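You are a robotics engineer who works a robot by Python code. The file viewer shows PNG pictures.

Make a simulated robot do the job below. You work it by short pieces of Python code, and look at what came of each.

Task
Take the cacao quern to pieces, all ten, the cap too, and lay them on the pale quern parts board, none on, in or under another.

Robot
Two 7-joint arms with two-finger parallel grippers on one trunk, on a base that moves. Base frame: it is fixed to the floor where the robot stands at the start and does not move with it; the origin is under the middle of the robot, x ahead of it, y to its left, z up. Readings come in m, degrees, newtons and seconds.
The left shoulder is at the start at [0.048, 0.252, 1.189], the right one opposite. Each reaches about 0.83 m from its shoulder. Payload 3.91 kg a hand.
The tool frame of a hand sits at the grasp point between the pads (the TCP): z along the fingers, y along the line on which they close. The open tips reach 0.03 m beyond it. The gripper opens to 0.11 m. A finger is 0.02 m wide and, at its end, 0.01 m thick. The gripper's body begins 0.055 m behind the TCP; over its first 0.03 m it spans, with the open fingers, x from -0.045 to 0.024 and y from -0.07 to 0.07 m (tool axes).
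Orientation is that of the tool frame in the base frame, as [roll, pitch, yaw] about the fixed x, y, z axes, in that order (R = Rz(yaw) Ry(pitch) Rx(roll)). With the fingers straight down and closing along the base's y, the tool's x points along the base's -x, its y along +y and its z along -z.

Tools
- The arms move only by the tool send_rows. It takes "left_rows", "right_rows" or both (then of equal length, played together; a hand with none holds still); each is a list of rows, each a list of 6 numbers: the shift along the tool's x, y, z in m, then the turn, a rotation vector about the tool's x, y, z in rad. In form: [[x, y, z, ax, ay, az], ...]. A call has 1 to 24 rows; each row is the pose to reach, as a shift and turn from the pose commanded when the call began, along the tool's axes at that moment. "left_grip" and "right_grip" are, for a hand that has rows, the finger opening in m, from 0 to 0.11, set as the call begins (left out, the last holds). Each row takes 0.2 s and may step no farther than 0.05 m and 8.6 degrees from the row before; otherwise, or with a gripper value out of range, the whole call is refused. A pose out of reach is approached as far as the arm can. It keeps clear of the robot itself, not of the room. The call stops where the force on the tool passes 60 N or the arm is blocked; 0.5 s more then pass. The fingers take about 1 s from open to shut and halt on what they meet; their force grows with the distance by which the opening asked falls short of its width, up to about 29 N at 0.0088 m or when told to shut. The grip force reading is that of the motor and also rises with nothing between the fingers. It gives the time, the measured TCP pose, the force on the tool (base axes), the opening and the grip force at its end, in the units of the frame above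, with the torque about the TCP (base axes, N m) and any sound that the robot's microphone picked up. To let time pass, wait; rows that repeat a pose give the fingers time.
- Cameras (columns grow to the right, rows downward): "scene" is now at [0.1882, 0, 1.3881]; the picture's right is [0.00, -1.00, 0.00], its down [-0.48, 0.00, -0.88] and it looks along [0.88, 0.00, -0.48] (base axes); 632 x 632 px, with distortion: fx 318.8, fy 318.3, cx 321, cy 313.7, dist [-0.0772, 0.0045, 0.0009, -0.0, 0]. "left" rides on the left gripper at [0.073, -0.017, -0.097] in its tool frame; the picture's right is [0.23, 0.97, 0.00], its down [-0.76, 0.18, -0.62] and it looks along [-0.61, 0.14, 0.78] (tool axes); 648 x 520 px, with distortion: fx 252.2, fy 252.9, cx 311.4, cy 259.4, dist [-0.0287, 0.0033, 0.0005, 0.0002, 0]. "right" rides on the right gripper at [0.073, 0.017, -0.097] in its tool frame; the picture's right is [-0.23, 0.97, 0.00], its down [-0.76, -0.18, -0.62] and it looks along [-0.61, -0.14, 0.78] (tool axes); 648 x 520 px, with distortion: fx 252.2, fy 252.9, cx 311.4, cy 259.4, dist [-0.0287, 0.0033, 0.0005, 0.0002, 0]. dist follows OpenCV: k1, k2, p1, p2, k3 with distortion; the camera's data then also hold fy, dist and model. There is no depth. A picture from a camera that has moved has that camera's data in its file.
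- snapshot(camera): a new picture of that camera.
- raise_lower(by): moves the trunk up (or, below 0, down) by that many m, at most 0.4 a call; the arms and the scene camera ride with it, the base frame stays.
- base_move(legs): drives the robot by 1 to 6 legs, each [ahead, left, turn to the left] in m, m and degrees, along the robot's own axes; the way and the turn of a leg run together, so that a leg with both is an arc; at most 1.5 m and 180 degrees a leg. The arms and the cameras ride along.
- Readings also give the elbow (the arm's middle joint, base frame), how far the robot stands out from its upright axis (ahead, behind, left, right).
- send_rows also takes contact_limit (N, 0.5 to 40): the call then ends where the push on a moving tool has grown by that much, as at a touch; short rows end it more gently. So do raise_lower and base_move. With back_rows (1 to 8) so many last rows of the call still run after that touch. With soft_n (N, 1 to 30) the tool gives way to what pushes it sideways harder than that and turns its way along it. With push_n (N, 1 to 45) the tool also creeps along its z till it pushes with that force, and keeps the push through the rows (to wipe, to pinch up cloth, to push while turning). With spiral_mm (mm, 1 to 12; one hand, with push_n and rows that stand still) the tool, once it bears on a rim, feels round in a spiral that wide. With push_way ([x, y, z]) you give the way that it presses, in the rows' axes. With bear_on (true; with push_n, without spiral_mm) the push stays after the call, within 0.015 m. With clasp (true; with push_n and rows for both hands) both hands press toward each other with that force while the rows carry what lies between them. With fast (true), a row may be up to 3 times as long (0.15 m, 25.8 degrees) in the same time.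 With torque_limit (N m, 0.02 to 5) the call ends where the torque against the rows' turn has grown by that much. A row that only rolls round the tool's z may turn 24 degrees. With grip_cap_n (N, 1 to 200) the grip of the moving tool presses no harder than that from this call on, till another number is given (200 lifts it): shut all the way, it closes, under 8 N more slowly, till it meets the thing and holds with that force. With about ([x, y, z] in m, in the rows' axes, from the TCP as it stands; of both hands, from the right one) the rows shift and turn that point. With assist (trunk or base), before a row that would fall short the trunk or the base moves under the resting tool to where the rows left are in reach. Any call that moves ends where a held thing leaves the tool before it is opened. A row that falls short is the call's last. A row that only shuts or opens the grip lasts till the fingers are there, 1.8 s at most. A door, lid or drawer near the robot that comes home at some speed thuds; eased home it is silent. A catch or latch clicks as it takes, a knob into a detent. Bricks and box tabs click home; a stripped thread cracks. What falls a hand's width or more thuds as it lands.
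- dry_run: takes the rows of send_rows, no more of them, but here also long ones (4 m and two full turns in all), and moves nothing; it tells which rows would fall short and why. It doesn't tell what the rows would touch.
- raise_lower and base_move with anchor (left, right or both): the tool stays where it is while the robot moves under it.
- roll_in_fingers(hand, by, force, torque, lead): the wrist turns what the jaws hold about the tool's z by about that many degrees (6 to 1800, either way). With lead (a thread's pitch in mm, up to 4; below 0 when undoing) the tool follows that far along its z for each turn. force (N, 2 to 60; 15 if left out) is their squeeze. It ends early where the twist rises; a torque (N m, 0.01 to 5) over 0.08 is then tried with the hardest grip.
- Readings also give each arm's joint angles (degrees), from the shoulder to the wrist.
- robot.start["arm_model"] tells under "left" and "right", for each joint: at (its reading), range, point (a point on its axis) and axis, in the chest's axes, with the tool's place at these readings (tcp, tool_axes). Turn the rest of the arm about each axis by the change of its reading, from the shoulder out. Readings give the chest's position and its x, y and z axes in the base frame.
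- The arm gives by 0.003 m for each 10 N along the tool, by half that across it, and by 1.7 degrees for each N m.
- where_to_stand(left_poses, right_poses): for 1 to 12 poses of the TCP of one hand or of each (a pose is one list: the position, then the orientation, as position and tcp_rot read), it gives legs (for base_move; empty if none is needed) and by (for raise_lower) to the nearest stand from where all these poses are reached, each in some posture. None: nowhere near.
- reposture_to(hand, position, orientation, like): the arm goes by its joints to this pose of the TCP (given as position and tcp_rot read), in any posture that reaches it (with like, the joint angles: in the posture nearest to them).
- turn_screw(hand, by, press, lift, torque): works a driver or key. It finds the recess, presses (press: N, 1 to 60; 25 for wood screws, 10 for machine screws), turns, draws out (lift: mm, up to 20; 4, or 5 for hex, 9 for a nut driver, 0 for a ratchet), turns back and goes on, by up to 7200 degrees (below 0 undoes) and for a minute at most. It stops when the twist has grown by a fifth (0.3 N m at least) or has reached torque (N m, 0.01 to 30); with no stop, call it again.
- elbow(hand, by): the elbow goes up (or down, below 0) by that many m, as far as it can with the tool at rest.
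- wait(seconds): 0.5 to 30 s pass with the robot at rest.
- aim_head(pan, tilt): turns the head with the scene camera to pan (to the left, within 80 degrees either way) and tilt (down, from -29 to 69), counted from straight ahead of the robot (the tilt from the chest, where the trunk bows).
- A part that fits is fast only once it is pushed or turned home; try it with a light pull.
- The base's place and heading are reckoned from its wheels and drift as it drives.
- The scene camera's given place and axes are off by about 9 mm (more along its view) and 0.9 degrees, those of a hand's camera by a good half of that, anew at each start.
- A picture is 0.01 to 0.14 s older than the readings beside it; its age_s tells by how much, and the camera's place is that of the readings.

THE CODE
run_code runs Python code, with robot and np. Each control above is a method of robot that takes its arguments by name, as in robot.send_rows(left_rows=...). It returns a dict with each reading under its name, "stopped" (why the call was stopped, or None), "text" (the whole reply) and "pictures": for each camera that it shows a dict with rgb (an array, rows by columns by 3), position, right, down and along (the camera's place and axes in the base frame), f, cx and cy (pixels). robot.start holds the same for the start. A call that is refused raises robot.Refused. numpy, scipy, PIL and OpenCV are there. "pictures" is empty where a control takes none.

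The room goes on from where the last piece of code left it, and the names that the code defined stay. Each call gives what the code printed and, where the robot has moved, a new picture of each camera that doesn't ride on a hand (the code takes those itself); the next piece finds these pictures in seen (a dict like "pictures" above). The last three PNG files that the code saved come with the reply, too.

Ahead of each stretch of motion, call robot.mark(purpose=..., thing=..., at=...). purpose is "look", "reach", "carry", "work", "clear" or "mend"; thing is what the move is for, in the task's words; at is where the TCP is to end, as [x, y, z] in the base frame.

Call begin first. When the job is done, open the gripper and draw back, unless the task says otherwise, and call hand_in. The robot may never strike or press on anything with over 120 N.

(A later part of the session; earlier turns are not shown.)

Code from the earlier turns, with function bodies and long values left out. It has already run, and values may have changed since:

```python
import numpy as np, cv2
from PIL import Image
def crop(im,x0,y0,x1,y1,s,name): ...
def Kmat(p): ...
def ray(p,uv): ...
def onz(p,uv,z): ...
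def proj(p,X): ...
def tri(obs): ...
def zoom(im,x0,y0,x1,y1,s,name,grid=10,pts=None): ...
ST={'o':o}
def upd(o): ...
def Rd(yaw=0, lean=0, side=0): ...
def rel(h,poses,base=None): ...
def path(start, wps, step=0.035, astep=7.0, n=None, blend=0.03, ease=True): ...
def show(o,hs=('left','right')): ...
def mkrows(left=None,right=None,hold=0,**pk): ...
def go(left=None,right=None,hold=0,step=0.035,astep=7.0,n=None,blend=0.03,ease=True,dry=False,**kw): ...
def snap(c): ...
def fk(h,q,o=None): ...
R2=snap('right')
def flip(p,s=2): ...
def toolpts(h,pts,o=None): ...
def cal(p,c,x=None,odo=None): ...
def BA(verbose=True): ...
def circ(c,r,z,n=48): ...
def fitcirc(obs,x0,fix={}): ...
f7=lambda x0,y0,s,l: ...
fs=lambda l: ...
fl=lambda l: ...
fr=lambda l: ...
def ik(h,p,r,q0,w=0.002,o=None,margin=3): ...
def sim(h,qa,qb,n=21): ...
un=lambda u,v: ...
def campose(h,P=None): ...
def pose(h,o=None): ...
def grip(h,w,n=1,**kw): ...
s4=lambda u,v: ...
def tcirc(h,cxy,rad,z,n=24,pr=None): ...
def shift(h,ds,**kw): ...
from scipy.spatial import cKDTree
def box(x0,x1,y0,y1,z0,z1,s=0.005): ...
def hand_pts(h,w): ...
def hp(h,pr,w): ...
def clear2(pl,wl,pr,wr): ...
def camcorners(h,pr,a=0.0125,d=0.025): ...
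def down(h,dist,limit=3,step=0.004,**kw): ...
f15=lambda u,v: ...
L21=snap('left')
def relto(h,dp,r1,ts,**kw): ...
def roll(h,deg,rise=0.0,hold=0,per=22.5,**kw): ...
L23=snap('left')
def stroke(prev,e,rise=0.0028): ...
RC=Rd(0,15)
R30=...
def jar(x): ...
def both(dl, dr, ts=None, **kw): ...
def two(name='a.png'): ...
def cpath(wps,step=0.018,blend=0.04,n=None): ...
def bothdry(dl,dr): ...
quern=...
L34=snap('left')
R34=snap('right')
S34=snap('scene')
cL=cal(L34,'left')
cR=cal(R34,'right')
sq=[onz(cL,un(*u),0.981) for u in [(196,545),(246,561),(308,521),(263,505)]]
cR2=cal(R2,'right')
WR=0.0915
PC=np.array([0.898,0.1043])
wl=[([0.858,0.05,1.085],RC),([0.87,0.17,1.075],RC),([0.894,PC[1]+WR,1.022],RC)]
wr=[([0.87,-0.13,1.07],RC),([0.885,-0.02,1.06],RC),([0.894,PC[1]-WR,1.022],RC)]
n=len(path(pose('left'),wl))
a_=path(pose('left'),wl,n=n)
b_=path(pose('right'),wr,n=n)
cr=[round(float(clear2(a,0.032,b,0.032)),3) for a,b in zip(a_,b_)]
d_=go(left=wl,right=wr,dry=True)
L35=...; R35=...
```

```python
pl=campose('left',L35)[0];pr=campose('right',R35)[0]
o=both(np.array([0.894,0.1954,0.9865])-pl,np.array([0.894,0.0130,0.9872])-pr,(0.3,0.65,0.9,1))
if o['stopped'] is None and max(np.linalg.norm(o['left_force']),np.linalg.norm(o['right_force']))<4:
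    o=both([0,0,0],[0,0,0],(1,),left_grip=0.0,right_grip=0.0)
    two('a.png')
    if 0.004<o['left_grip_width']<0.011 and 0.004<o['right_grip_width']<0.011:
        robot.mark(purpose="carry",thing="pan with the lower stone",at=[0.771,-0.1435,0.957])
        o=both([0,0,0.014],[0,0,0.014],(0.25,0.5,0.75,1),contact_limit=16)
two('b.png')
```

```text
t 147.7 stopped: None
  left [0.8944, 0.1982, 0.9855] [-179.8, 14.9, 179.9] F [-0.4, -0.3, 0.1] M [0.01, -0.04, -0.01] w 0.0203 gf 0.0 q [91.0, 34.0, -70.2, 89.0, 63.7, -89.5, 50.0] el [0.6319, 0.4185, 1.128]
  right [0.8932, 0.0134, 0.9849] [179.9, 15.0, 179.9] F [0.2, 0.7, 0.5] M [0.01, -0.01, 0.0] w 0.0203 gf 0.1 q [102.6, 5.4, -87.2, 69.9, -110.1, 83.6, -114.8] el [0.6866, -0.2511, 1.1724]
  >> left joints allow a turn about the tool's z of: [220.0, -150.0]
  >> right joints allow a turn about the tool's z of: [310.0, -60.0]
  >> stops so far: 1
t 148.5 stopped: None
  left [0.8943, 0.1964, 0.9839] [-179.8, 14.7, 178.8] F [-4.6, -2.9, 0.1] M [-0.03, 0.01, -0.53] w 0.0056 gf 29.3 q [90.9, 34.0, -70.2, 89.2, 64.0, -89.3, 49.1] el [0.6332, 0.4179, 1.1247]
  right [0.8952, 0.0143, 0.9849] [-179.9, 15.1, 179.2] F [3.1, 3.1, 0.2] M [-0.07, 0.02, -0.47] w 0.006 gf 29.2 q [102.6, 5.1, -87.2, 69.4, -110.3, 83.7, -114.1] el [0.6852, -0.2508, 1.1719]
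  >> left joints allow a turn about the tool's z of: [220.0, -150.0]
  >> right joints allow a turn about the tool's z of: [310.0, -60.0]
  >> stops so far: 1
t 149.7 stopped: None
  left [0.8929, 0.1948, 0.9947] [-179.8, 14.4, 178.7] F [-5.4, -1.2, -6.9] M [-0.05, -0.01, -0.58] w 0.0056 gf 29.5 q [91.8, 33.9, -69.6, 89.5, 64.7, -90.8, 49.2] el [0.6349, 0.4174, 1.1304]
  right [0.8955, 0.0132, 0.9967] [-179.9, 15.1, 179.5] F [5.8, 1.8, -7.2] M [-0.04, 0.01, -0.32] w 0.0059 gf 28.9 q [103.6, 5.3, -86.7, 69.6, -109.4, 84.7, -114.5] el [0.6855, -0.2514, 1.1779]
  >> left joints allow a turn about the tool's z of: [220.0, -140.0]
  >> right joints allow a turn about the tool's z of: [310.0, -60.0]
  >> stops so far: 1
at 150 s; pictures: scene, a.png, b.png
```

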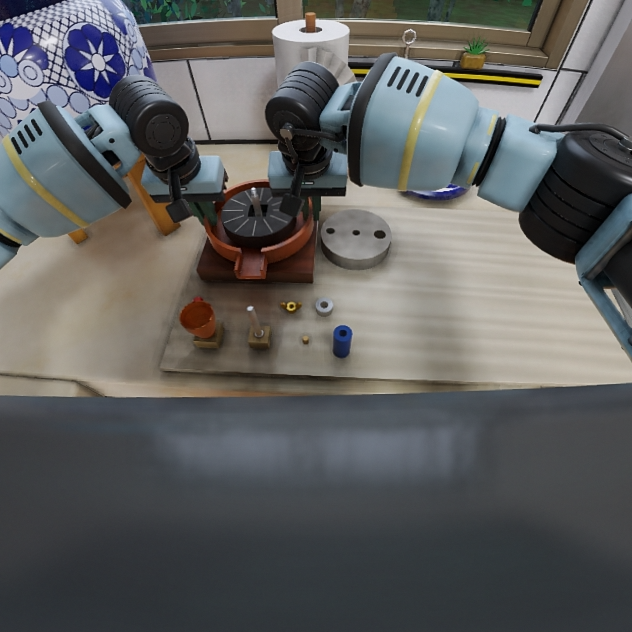

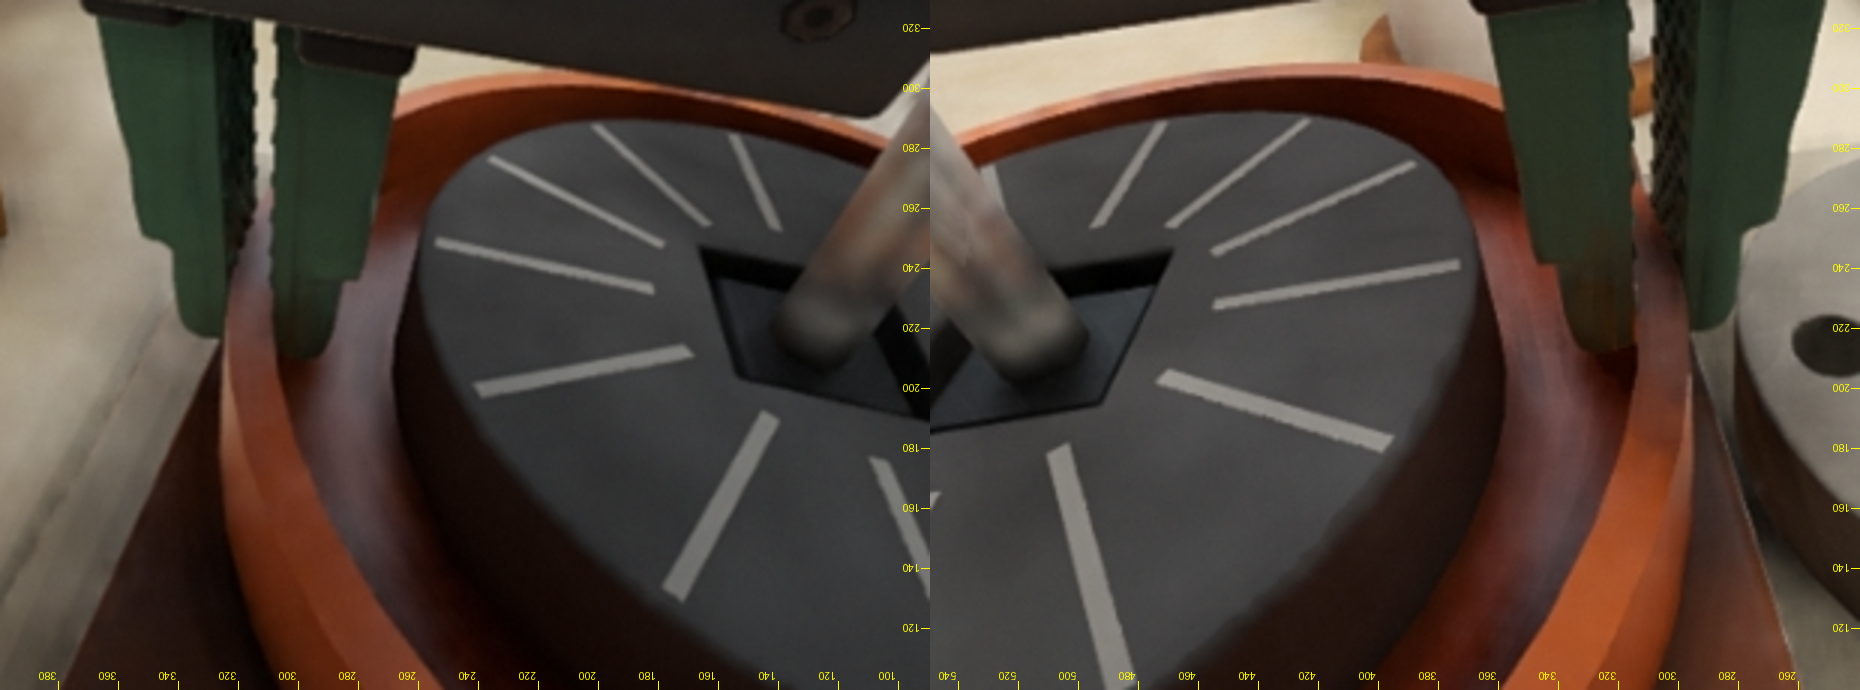

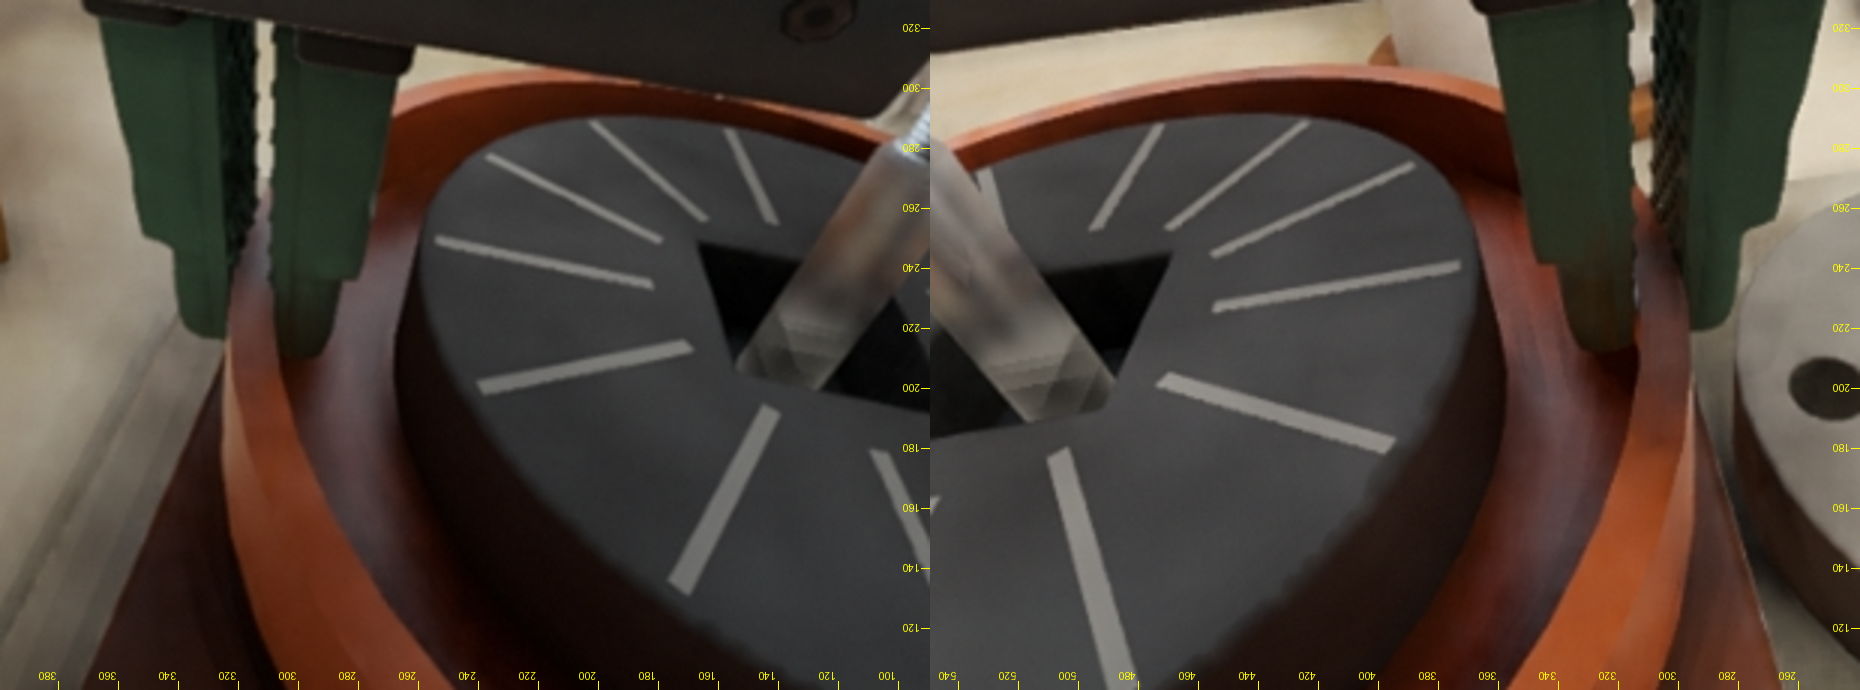

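```python
def both2(ds,yl=0,yr=0,**kw):
    a={}
    for h,y in (('left',yl),('right',yr)):
        r=pose(h)[1];n=len(ds)
        a[h+'_rows']=[list(map(float,np.r_[r.inv().apply(np.array(d,float)),r.inv().apply([0,0,np.radians(y)*min(1,(i+1)/3)])])) for i,d in enumerate(ds)]
    o=upd(robot.send_rows(**a,**kw));show(o);return o
o=both2([[0,0,z] for z in (0.005,0.012,0.021,0.032,0.045,0.058,0.071,0.083,0.091,0.095)],-1.8,-1.4)
L36,R36=two('a.png');S36=snap('scene');zoom(S36,170,130,340,300,6,'b.png')
```

```text
t 152.1 stopped: None
  left [0.8929, 0.1954, 1.0898] [-179.6, 14.7, 177.7] F [-2.9, -0.8, -4.2] M [-0.27, -0.01, -0.32] w 0.0055 gf 29.3 q [100.7, 32.9, -66.0, 88.6, 71.2, -99.3, 47.6] el [0.6431, 0.4128, 1.1753]
  right [0.8951, 0.013, 1.0951] [-179.7, 14.9, 178.4] F [2.1, -0.2, -9.3] M [-0.12, -0.05, -0.2] w 0.0058 gf 28.6 q [112.3, 4.3, -82.2, 68.1, -103.5, 92.9, -115.5] el [0.684, -0.2458, 1.2299]
  >> left joints allow a turn about the tool's z of: [220.0, -130.0]
  >> right joints allow a turn about the tool's z of: [300.0, -50.0]
  >> stops so far: 1
at 152 s; pictures: scene, a.png, b.png
```

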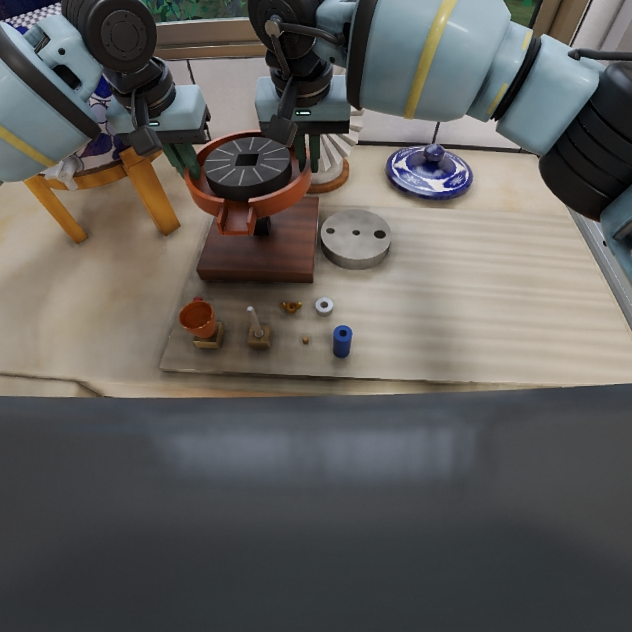

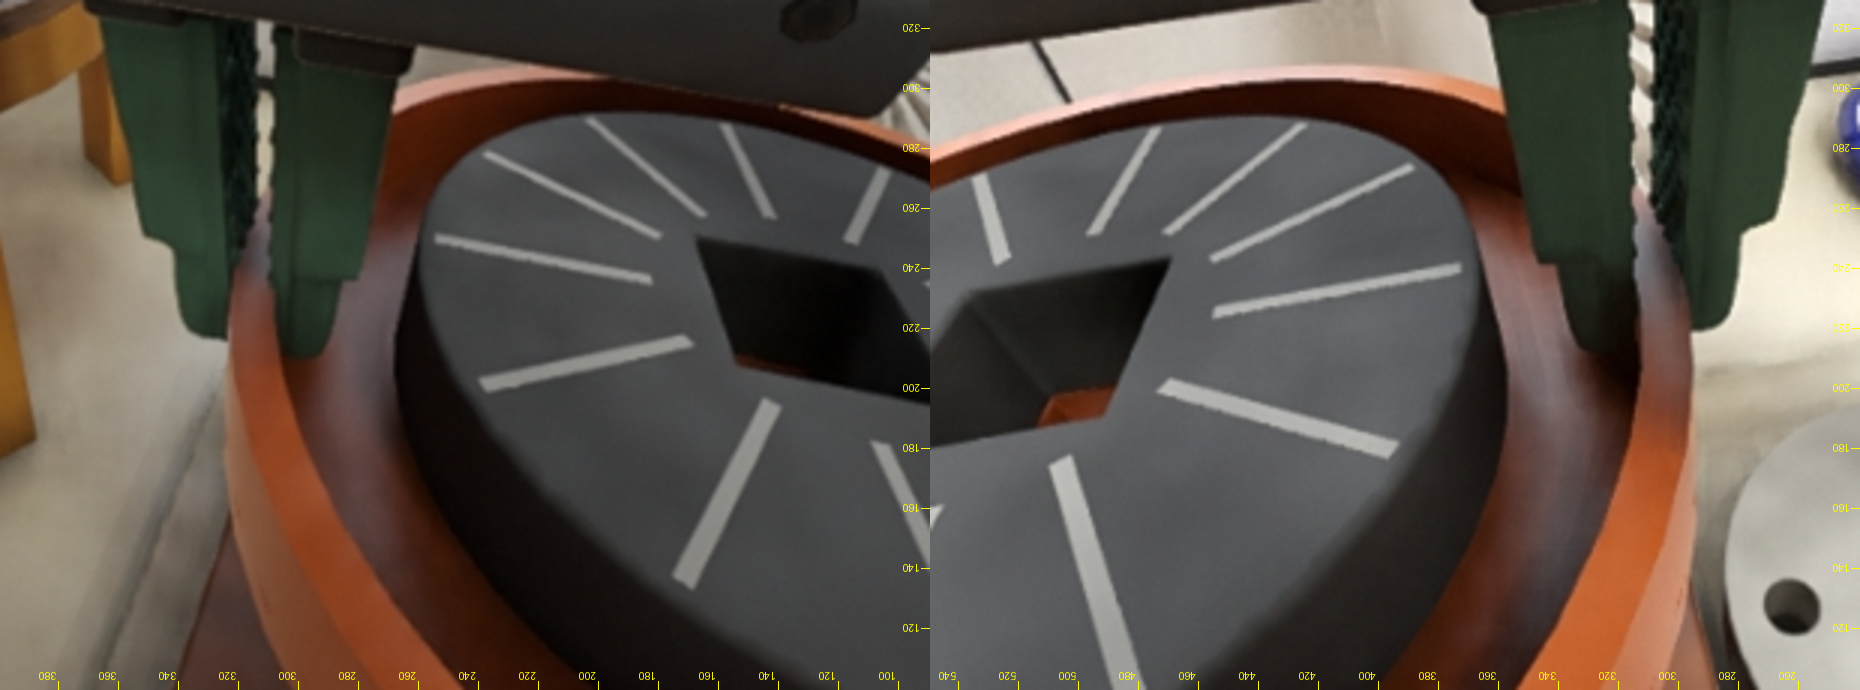

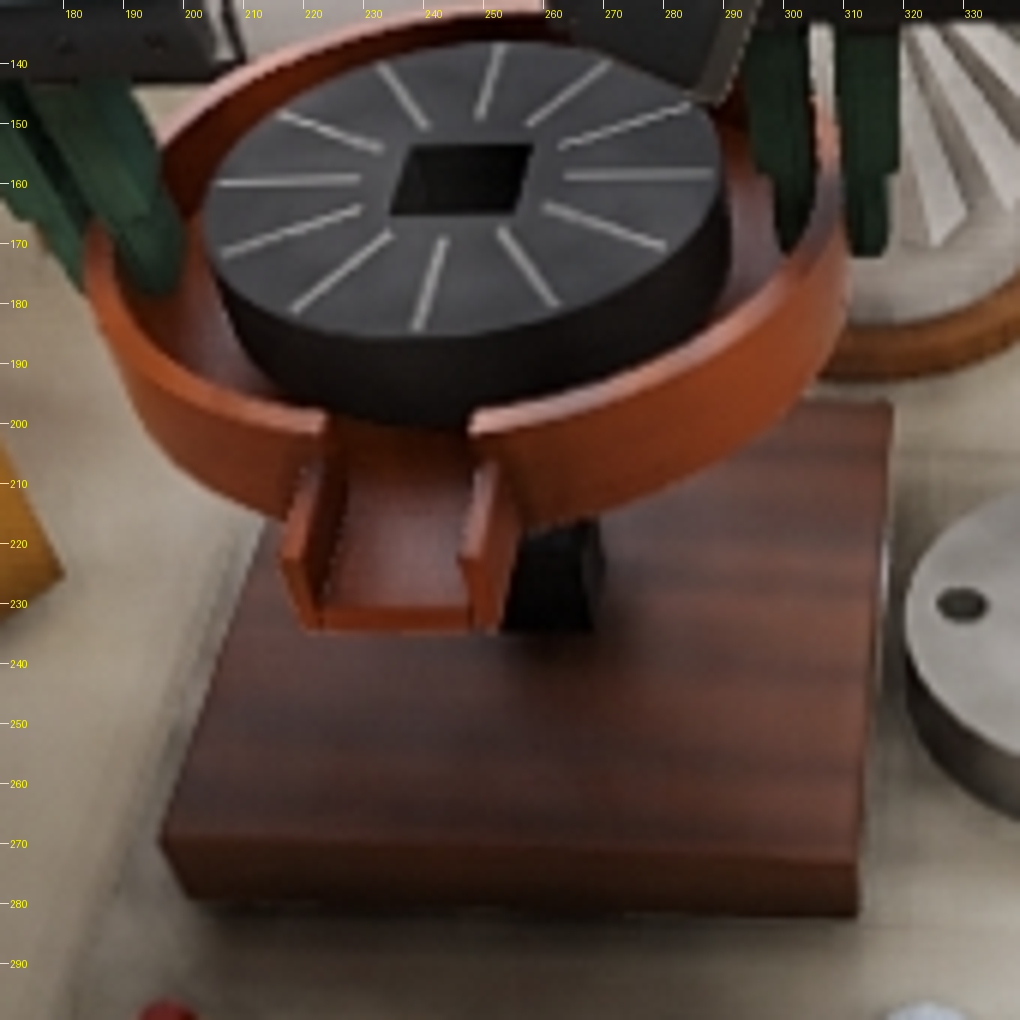

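```python
ds=cpath([[-0.065,-0.17,0.0]],step=0.014);n=len(ds)
dl=[d+[0,0,0.0015*(i+1)/n] for i,d in enumerate(ds)];dr=[d-[0,0,0.0015*(i+1)/n] for i,d in enumerate(ds)]
t_=bothdry(dl,dr);print(n,t_)
if 'every row' in t_:
    o=both(dl,dr);print(o['chest position'])
    two('a.png')
```

```text
15 every row is in reach
t 155.3 stopped: None
  left [0.8295, 0.0242, 1.0919] [179.6, 14.8, 177.6] F [-2.1, 1.3, -8.6] M [0.16, 0.18, -0.32] w 0.0055 gf 28.5 q [105.2, 13.7, -73.0, 91.4, 72.0, -102.0, 70.4] el [0.6822, 0.3024, 1.193]
  right [0.832, -0.1577, 1.0916] [179.8, 15.0, 178.2] F [2.4, -0.4, -5.4] M [0.17, -0.13, -0.11] w 0.0062 gf 28.8 q [110.0, 36.6, -79.3, 103.7, -100.5, 95.1, -112.4] el [0.6385, -0.4263, 1.217]
  >> left joints allow a turn about the tool's z of: [240.0, -100.0]
  >> right joints allow a turn about the tool's z of: [290.0, -60.0]
  >> stops so far: 1
[0.3338, 0.0006, 1.2118]
at 155 s; pictures: scene, a.png
```

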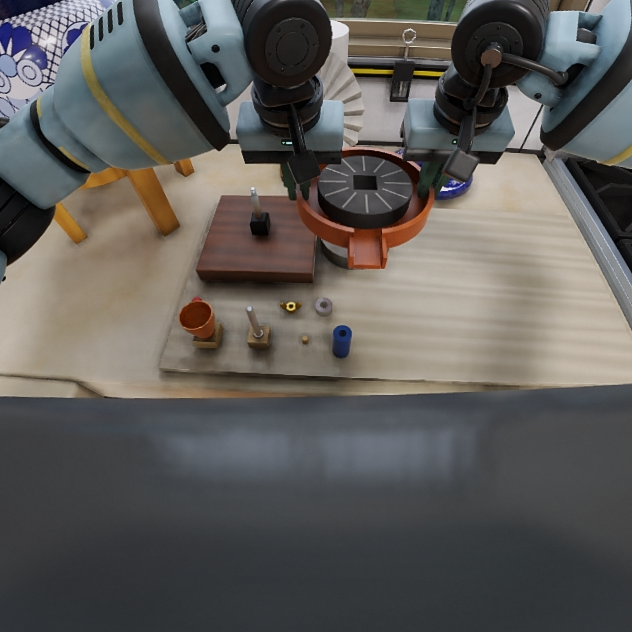

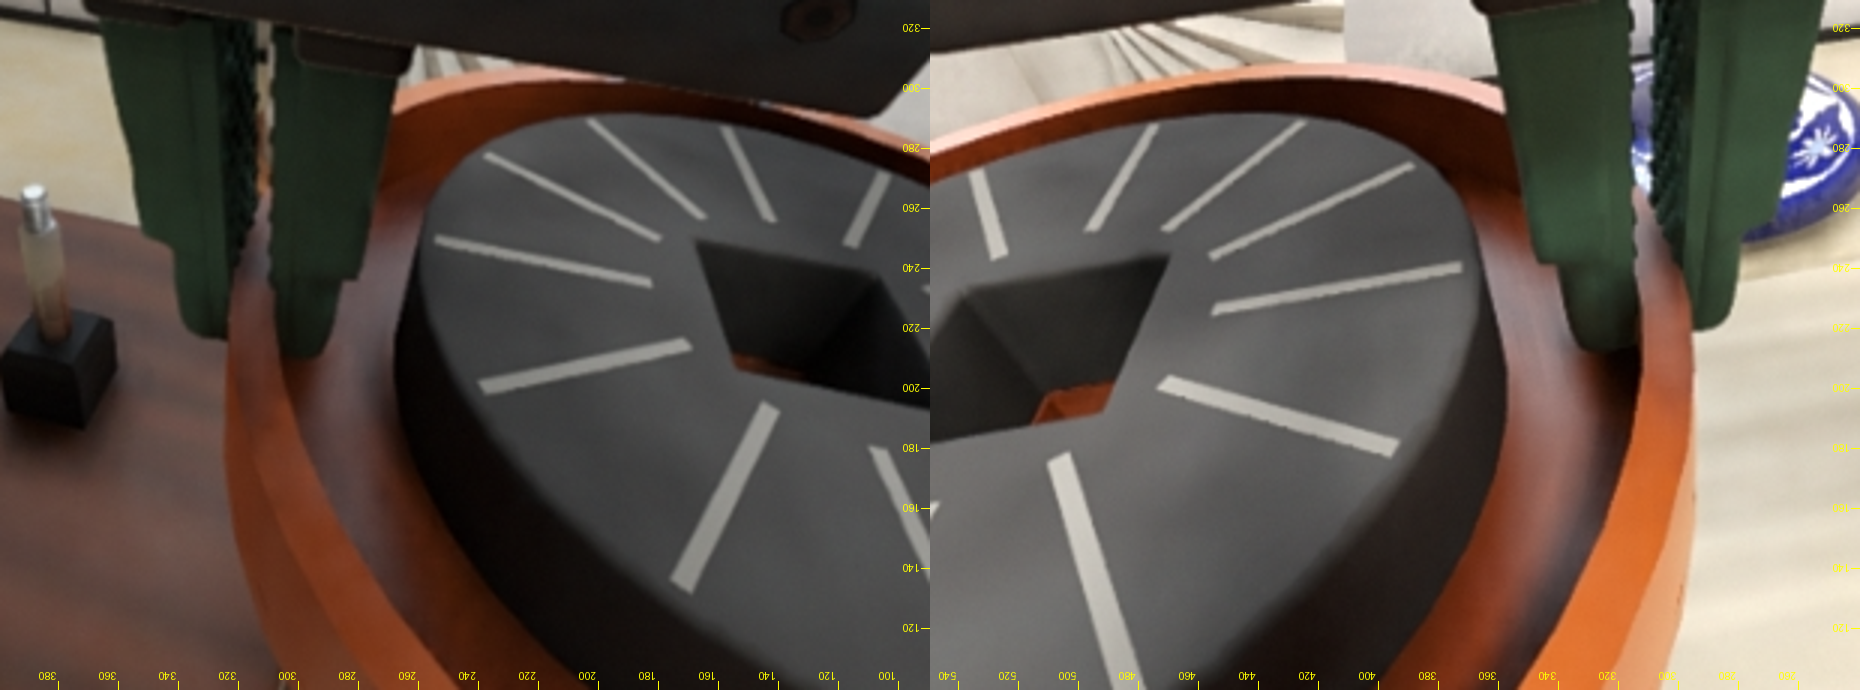

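```python
ds=cpath([[-0.06,-0.168,-0.05],[-0.06,-0.168,-0.122]],step=0.014,blend=0.035);n=len(ds)
t_=bothdry(ds,ds);print(n,t_)
if 'every row' in t_:
    o=both(ds,ds)
    two('a.png')
    if o['stopped'] is None and o['left_force'][2]+o['right_force'][2]<-10 and o['left_elbow'][2]>1.10:
        ds=[[0,0,-0.0035*i] for i in range(1,8)]
        o=both(ds,ds,contact_limit=7)
        two('b.png')
```

```text
20 every row is in reach
t 159.8 stopped: None
  left [0.772, -0.1452, 0.9714] [179.5, 14.8, 176.9] F [-4.8, 2.7, -8.3] M [0.16, 0.11, -0.59] w 0.0055 gf 28.9 q [95.9, -11.5, -84.1, 74.6, 60.9, -92.8, 80.6] el [0.6646, 0.1573, 1.139]
  right [0.7713, -0.3273, 0.9716] [179.9, 15.2, 177.9] F [4.4, -2.0, -5.4] M [0.18, -0.08, -0.28] w 0.0062 gf 28.8 q [95.3, 67.4, -83.6, 118.8, -109.8, 78.3, -124.8] el [0.507, -0.5469, 1.1723]
  >> left joints allow a turn about the tool's z of: [260.0, -100.0]
  >> right joints allow a turn about the tool's z of: [300.0, -50.0]
  >> stops so far: 1
t 161.8 stopped: stopped in row 7 (right hand): the force on the tool changed by as much as was asked; the commanded pose now lies on the row's line, as far along as the tool got
  left [0.7706, -0.1454, 0.9523] [179.9, 14.5, 177.3] F [-5.1, 0.3, -5.4] M [0.0, -0.01, -0.31] w 0.0055 gf 29.0 q [94.7, -11.2, -85.8, 74.3, 60.4, -90.6, 81.2] el [0.6646, 0.1604, 1.1264]
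  right [0.7705, -0.326, 0.9534] [-179.8, 15.2, 178.1] F [3.4, -0.1, -6.3] M [0.02, -0.1, -0.27] w 0.0062 gf 29.0 q [93.5, 67.2, -84.3, 118.3, -111.9, 76.6, -124.6] el [0.5059, -0.5429, 1.1663]
  >> left joints allow a turn about the tool's z of: [260.0, -100.0]
  >> right joints allow a turn about the tool's z of: [300.0, -50.0]
  >> stops so far: 1
  >> stopped in row 7 (right hand): the force on the tool changed by as much as was asked; the commanded pose now lies on the row's line, as far along as the tool got
at 162 s; pictures: scene, a.png, b.png
```

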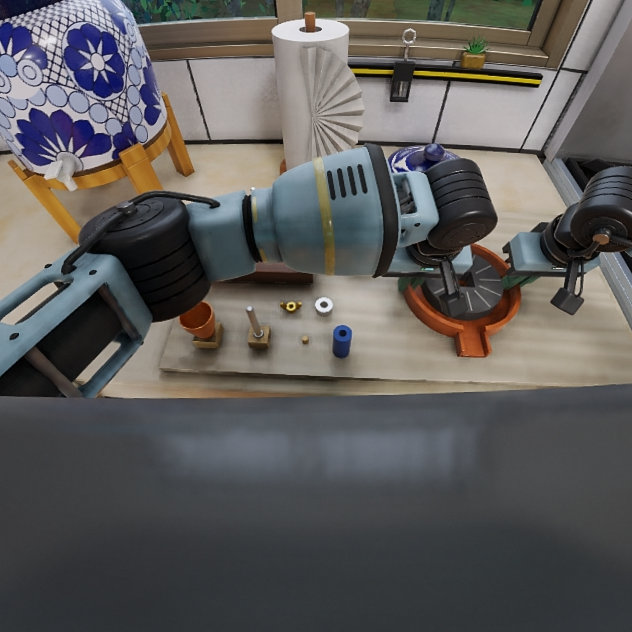

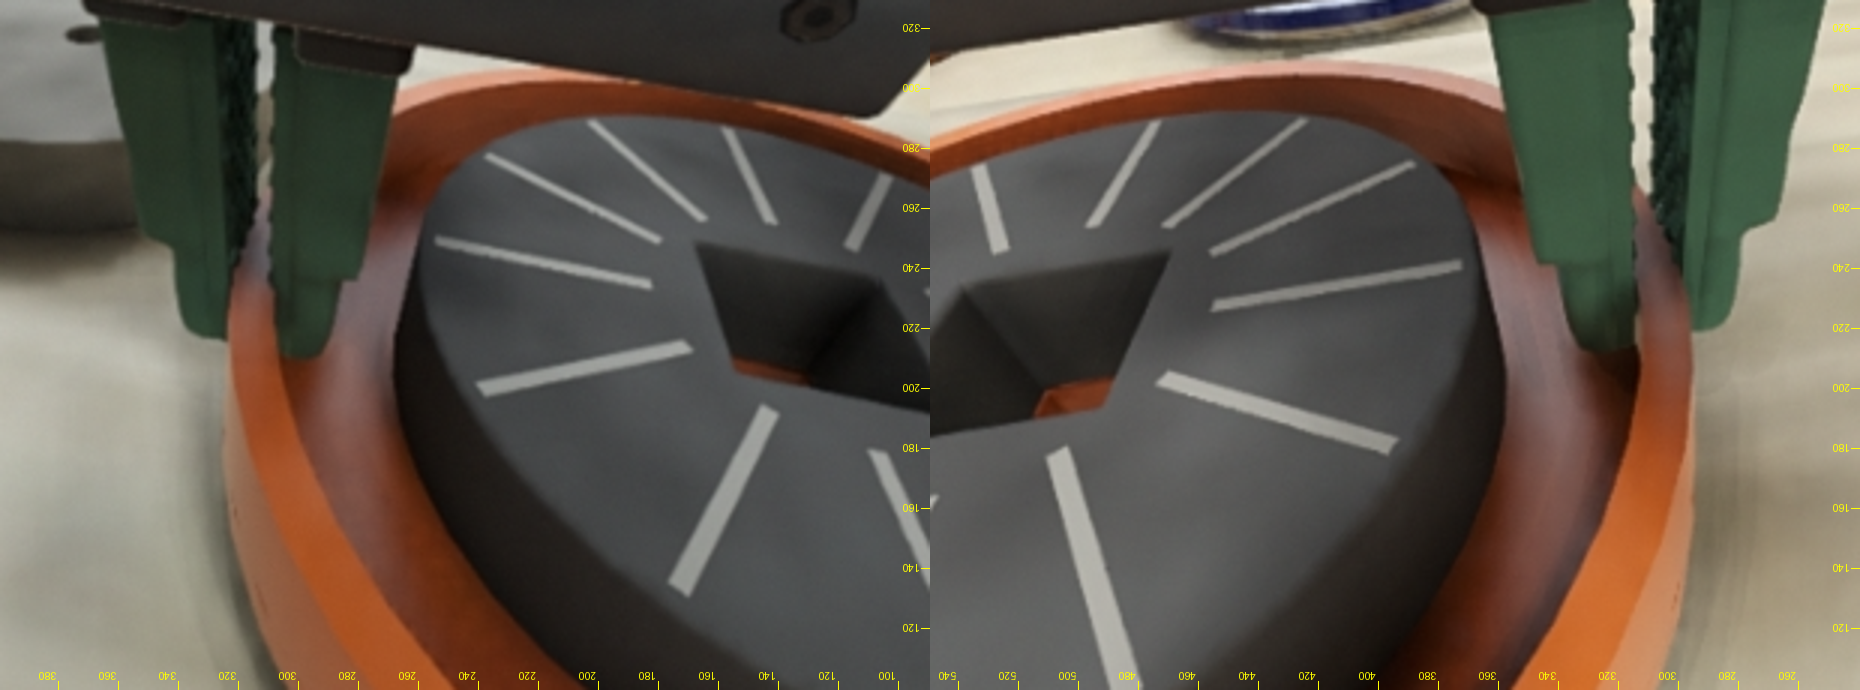

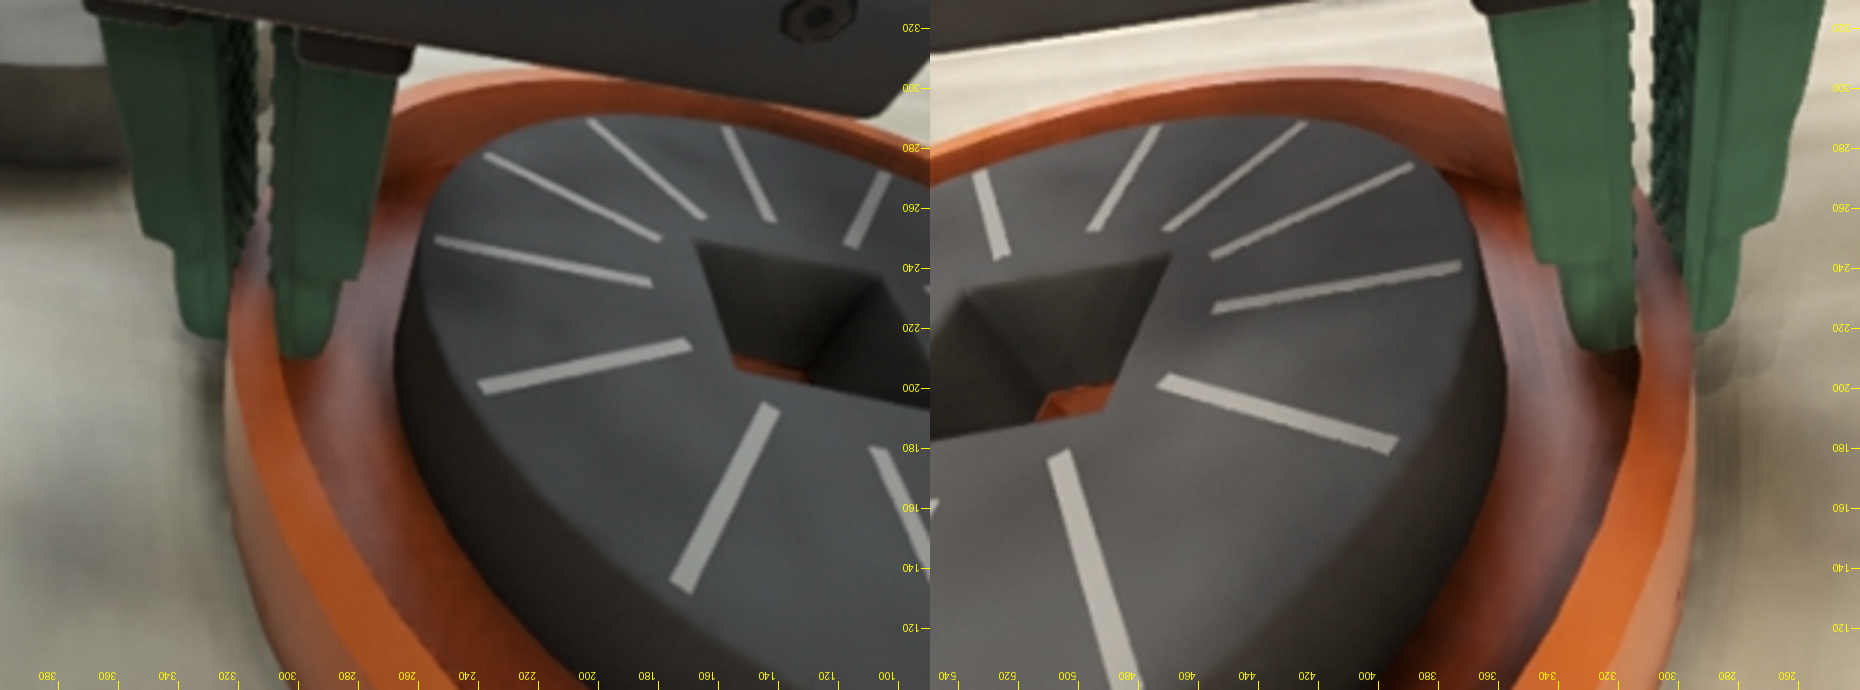

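```python
c23=cal(L23,'left');c30=cal(R30,'right');c21=cal(L21,'left')
print('L23 board corner',onz(c23,un(297,975),0.917),'base BL',onz(c23,un(327,905),0.946))
print('R30 board edge',onz(c30,un(330,636),0.917),onz(c30,un(900,551),0.917),'base BR bottom',onz(c30,un(327,655),0.917),onz(c30,un(303,620),0.946))
print('L21 board edge',onz(c21,un(0,800),0.917),onz(c21,un(380,940),0.917),onz(c21,un(362,893),0.946))
robot.mark(purpose="clear",thing="pan",at=[0.771,-0.145,1.03])
o=both([0,0,-0.002],[0,0,-0.002],(1,1),left_grip=0.02,right_grip=0.02)
pl,rl=pose('left');pr,rr=pose('right');BC=(pl+pr)[:2]/2+[0.004,0];print(BC)
Rb=Rd(-3)
wl=[(pl+[0,0,0.07],rl),([0.83,0.03,1.085],Rd(-3,6)),([0.898,0.1043,1.085],Rd(-3.5))]
wr=[(pr+[0,0,0.06],rr),([BC[0],BC[1]-0.06,1.03],Rd(-3,6)),([BC[0]-0.002,BC[1]-0.0395,0.995],Rb)]
n=len(path(pose('left'),wl));a_=path(pose('left'),wl,n=n);b_=path(pose('right'),wr,n=n)
cr=[round(float(clear2(a,0.02,b,0.02)),3) for a,b in zip(a_,b_)];print(n,'clear',cr)
print([a[0].round(3) for a in b_[:5]])
d_=go(left=wl,right=wr,dry=True)
```

```text
L23 board corner [1.0133 0.2237 0.917 ] base BL [0.9984 0.2002 0.946 ]
R30 board edge [1.0027 0.0009 0.917 ] [ 0.9776 -0.3529  0.917 ] base BR bottom [ 0.9878 -0.0018  0.917 ] [ 0.9879 -0.0025  0.946 ]
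L21 board edge [ 0.9923 -0.2095  0.917 ] [1.005  0.0009 0.917 ] [ 0.9896 -0.0008  0.946 ]
t 162.5 stopped: None
  left [0.772, -0.1443, 0.9501] [-179.8, 15.1, 178.4] F [-1.0, 0.3, 4.0] M [-0.07, 0.0, 0.0] w 0.0201 gf 0.1 q [94.5, -11.1, -85.9, 74.2, 59.8, -90.5, 82.1] el [0.6612, 0.1626, 1.1277]
  right [0.7682, -0.3233, 0.9523] [-179.8, 15.1, 178.5] F [-0.3, -0.6, 2.0] M [0.0, 0.01, 0.01] w 0.02 gf 0.0 q [93.2, 67.1, -84.4, 118.6, -112.1, 76.3, -124.7] el [0.5059, -0.5429, 1.1663]
  >> left joints allow a turn about the tool's z of: [260.0, -100.0]
  >> right joints allow a turn about the tool's z of: [300.0, -50.0]
  >> stops so far: 1
[ 0.7737 -0.2345]
12 clear [0.039, 0.04, 0.055, 0.082, 0.109, 0.134, 0.156, 0.179, 0.2, 0.221, 0.243, 0.253]
[array([ 0.768, -0.324,  0.959]), array([ 0.768, -0.324,  0.972]), array([ 0.768, -0.324,  0.986]), array([ 0.769, -0.323,  0.998]), array([ 0.769, -0.321,  1.008])]
every row is in reach
at 162 s; pictures: scene
```

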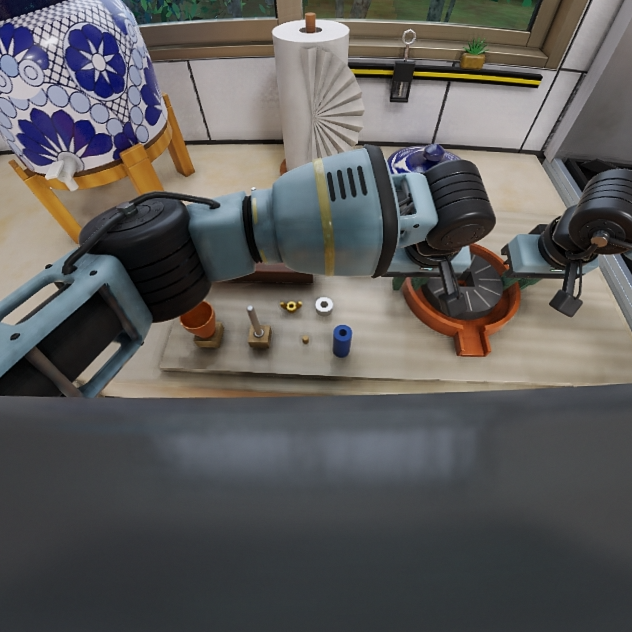

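```python
robot.mark(purpose="reach",thing="lower stone (right hand) and spindle (left hand)",at=[float(BC[0]),float(BC[1]-0.0395),0.955])
wr=[(pr+[0,0,0.06],rr),([BC[0]-0.002,BC[1]-0.0395,1.01],Rb)]
go(left=wl,right=wr)
R37=snap('right');L37=snap('left');flip(R37).save('a.png');flip(L37).save('b.png')
print(campose('right',R37)[0],campose('left',L37)[0])
```

```text
t 165.2 stopped: None
  left [0.8994, 0.1039, 1.0843] [179.8, -0.4, 176.4] F [0.1, -0.2, 0.1] M [0.05, -0.02, 0.0] w 0.0202 gf 0.1 q [107.7, 14.3, -73.8, 64.8, 82.0, -104.2, 45.6] el [0.6813, 0.3103, 1.2065]
  right [0.7744, -0.2753, 1.0095] [179.7, 0.1, 177.1] F [0.8, 0.4, -0.8] M [0.02, -0.03, 0.02] w 0.02 gf 0.0 q [100.5, 55.1, -80.0, 109.1, -93.5, 94.2, -123.4] el [0.5679, -0.5058, 1.1747]
  >> left joints allow a turn about the tool's z of: [210.0, -130.0]
  >> right joints allow a turn about the tool's z of: [290.0, -40.0]
  >> stops so far: 1
[ 0.7741 -0.2763  1.0101] [0.8977 0.1024 1.0847]
at 165 s; pictures: scene, a.png, b.png
```

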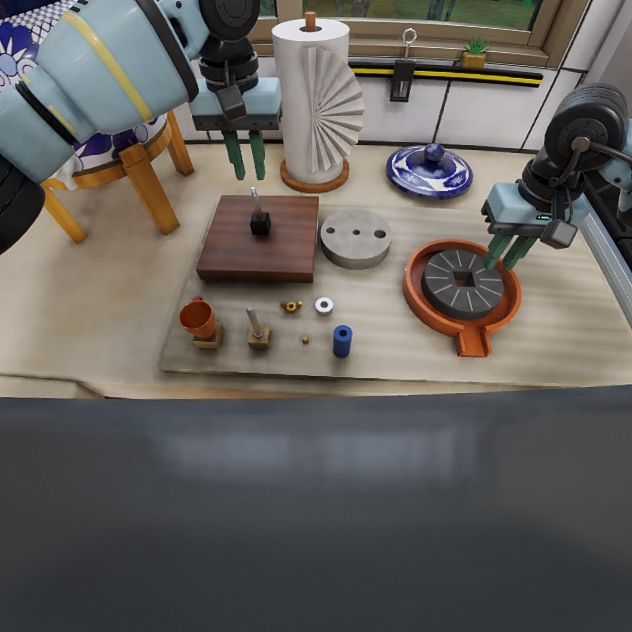

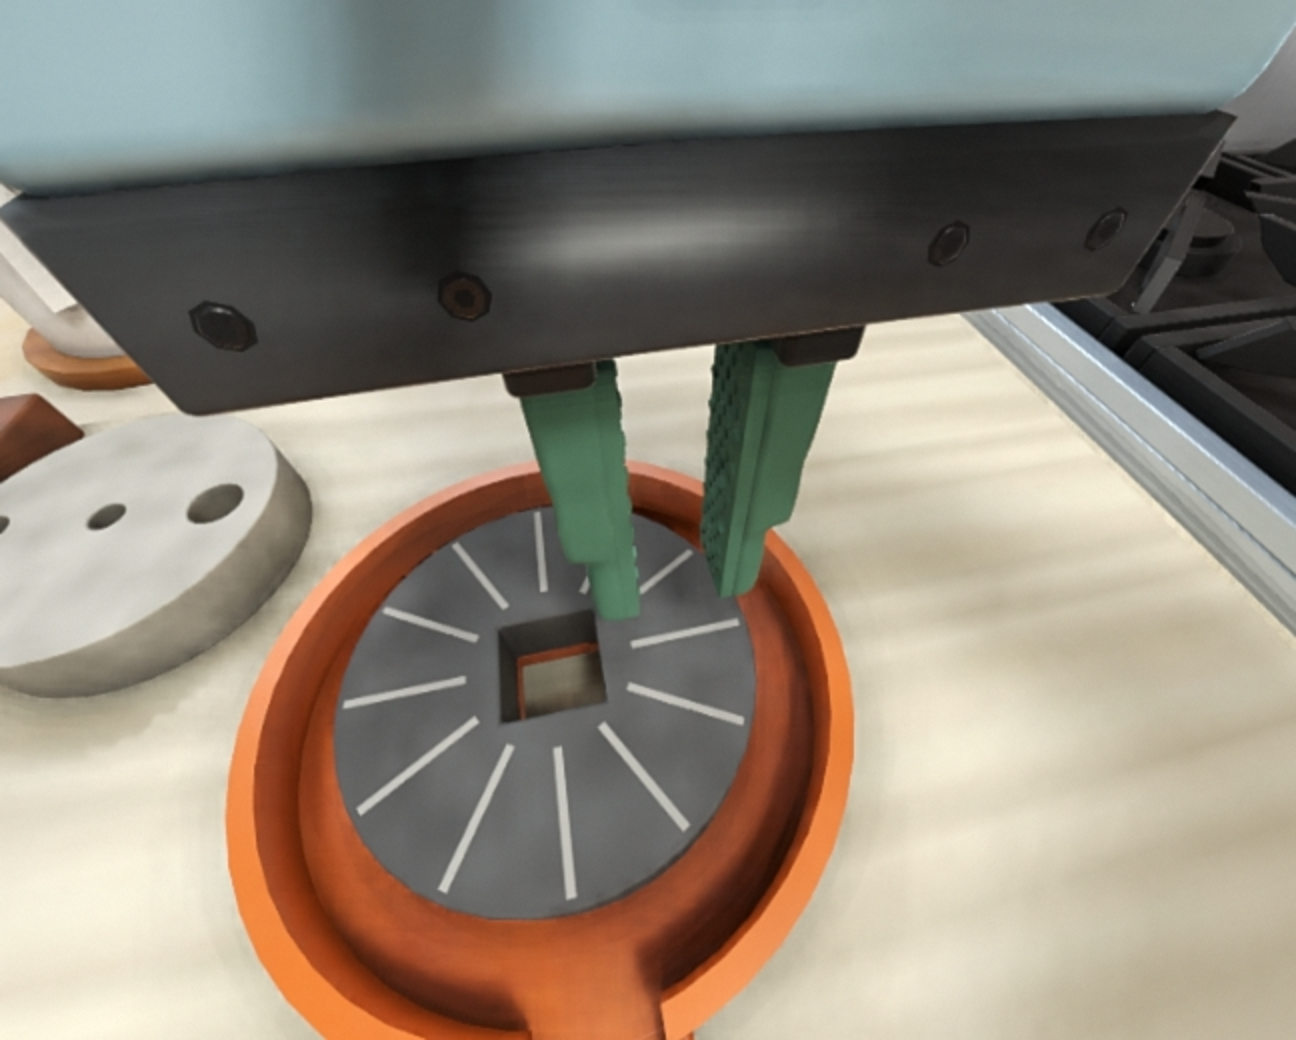

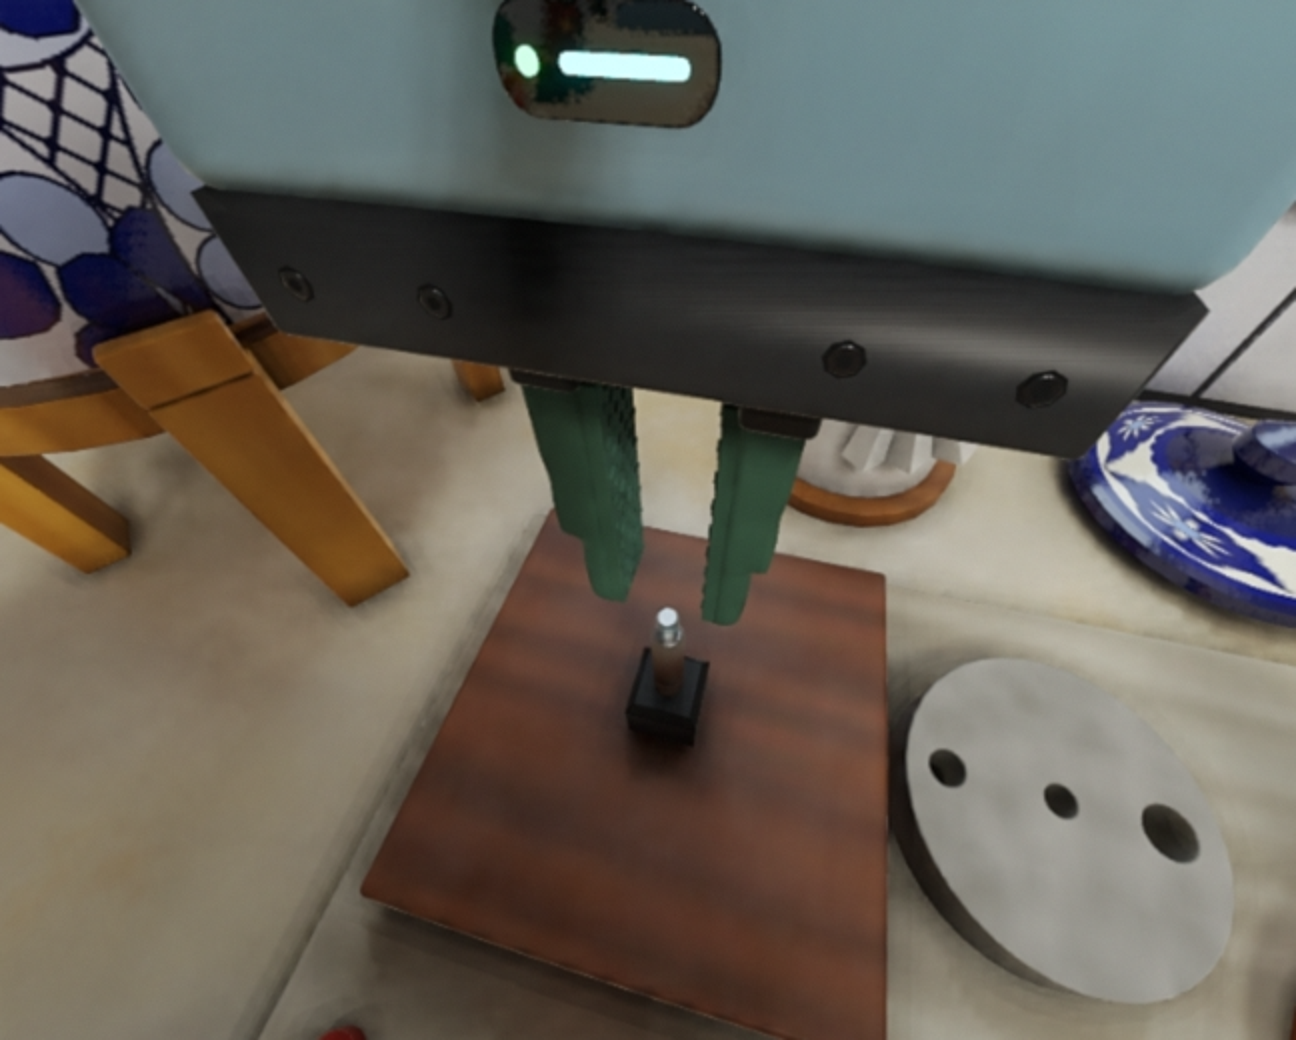

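```python
cR=cal(R37,'right');pc,rc=campose('right',R37)
rim=[un(*u) for u in [(335,740),(360,840),(450,908),(540,920),(650,885),(735,780),(756,680),(520,510),(420,560),(360,645)]]
print(fitcirc([(cR,rim)],[.775,-.235,.952,.064],fix={3:0.064}),fitcirc([(cR,rim)],[.775,-.235,.952,.064],fix={2:0.951}))
sq=np.array([onz(cR,un(*u),0.951) for u in [(498,627),(595,609),(607,703),(500,724)]]);print(sq,sq.mean(0),[np.linalg.norm(sq[i]-sq[i-1]).round(4) for i in range(4)])
print('yaw',np.degrees(np.arctan2(*(sq[1]-sq[2])[1::-1])),np.degrees(np.arctan2(*(sq[0]-sq[3])[1::-1])))
print(fitcirc([(cR,[un(*u) for u in [(252,820),(290,660),(390,545),(540,474),(800,590),(832,720),(800,880),(300,970)]])],[.775,-.235,.947,.088],fix={2:0.947}))
g=(255*(L37['rgb']/255.)**0.5).astype(np.uint8)
zoom(g,280,130,350,230,10,'a.png')
```

```text
(array([ 0.7738, -0.2374,  0.952 ,  0.064 ]), 0.76) (array([ 0.7743, -0.2373,  0.951 ,  0.0644]), 0.76)
[[ 0.7911 -0.2219  0.951 ]
 [ 0.7887 -0.2537  0.951 ]
 [ 0.757  -0.2512  0.951 ]
 [ 0.7596 -0.22    0.951 ]] [ 0.7741 -0.2367  0.951 ] [np.float64(0.0315), np.float64(0.0319), np.float64(0.0319), np.float64(0.0313)]
yaw -4.524085219188015 -3.3920668232708815
(array([ 0.7717, -0.237 ,  0.947 ,  0.0873]), 0.82)
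at 165 s; pictures: a.png
```

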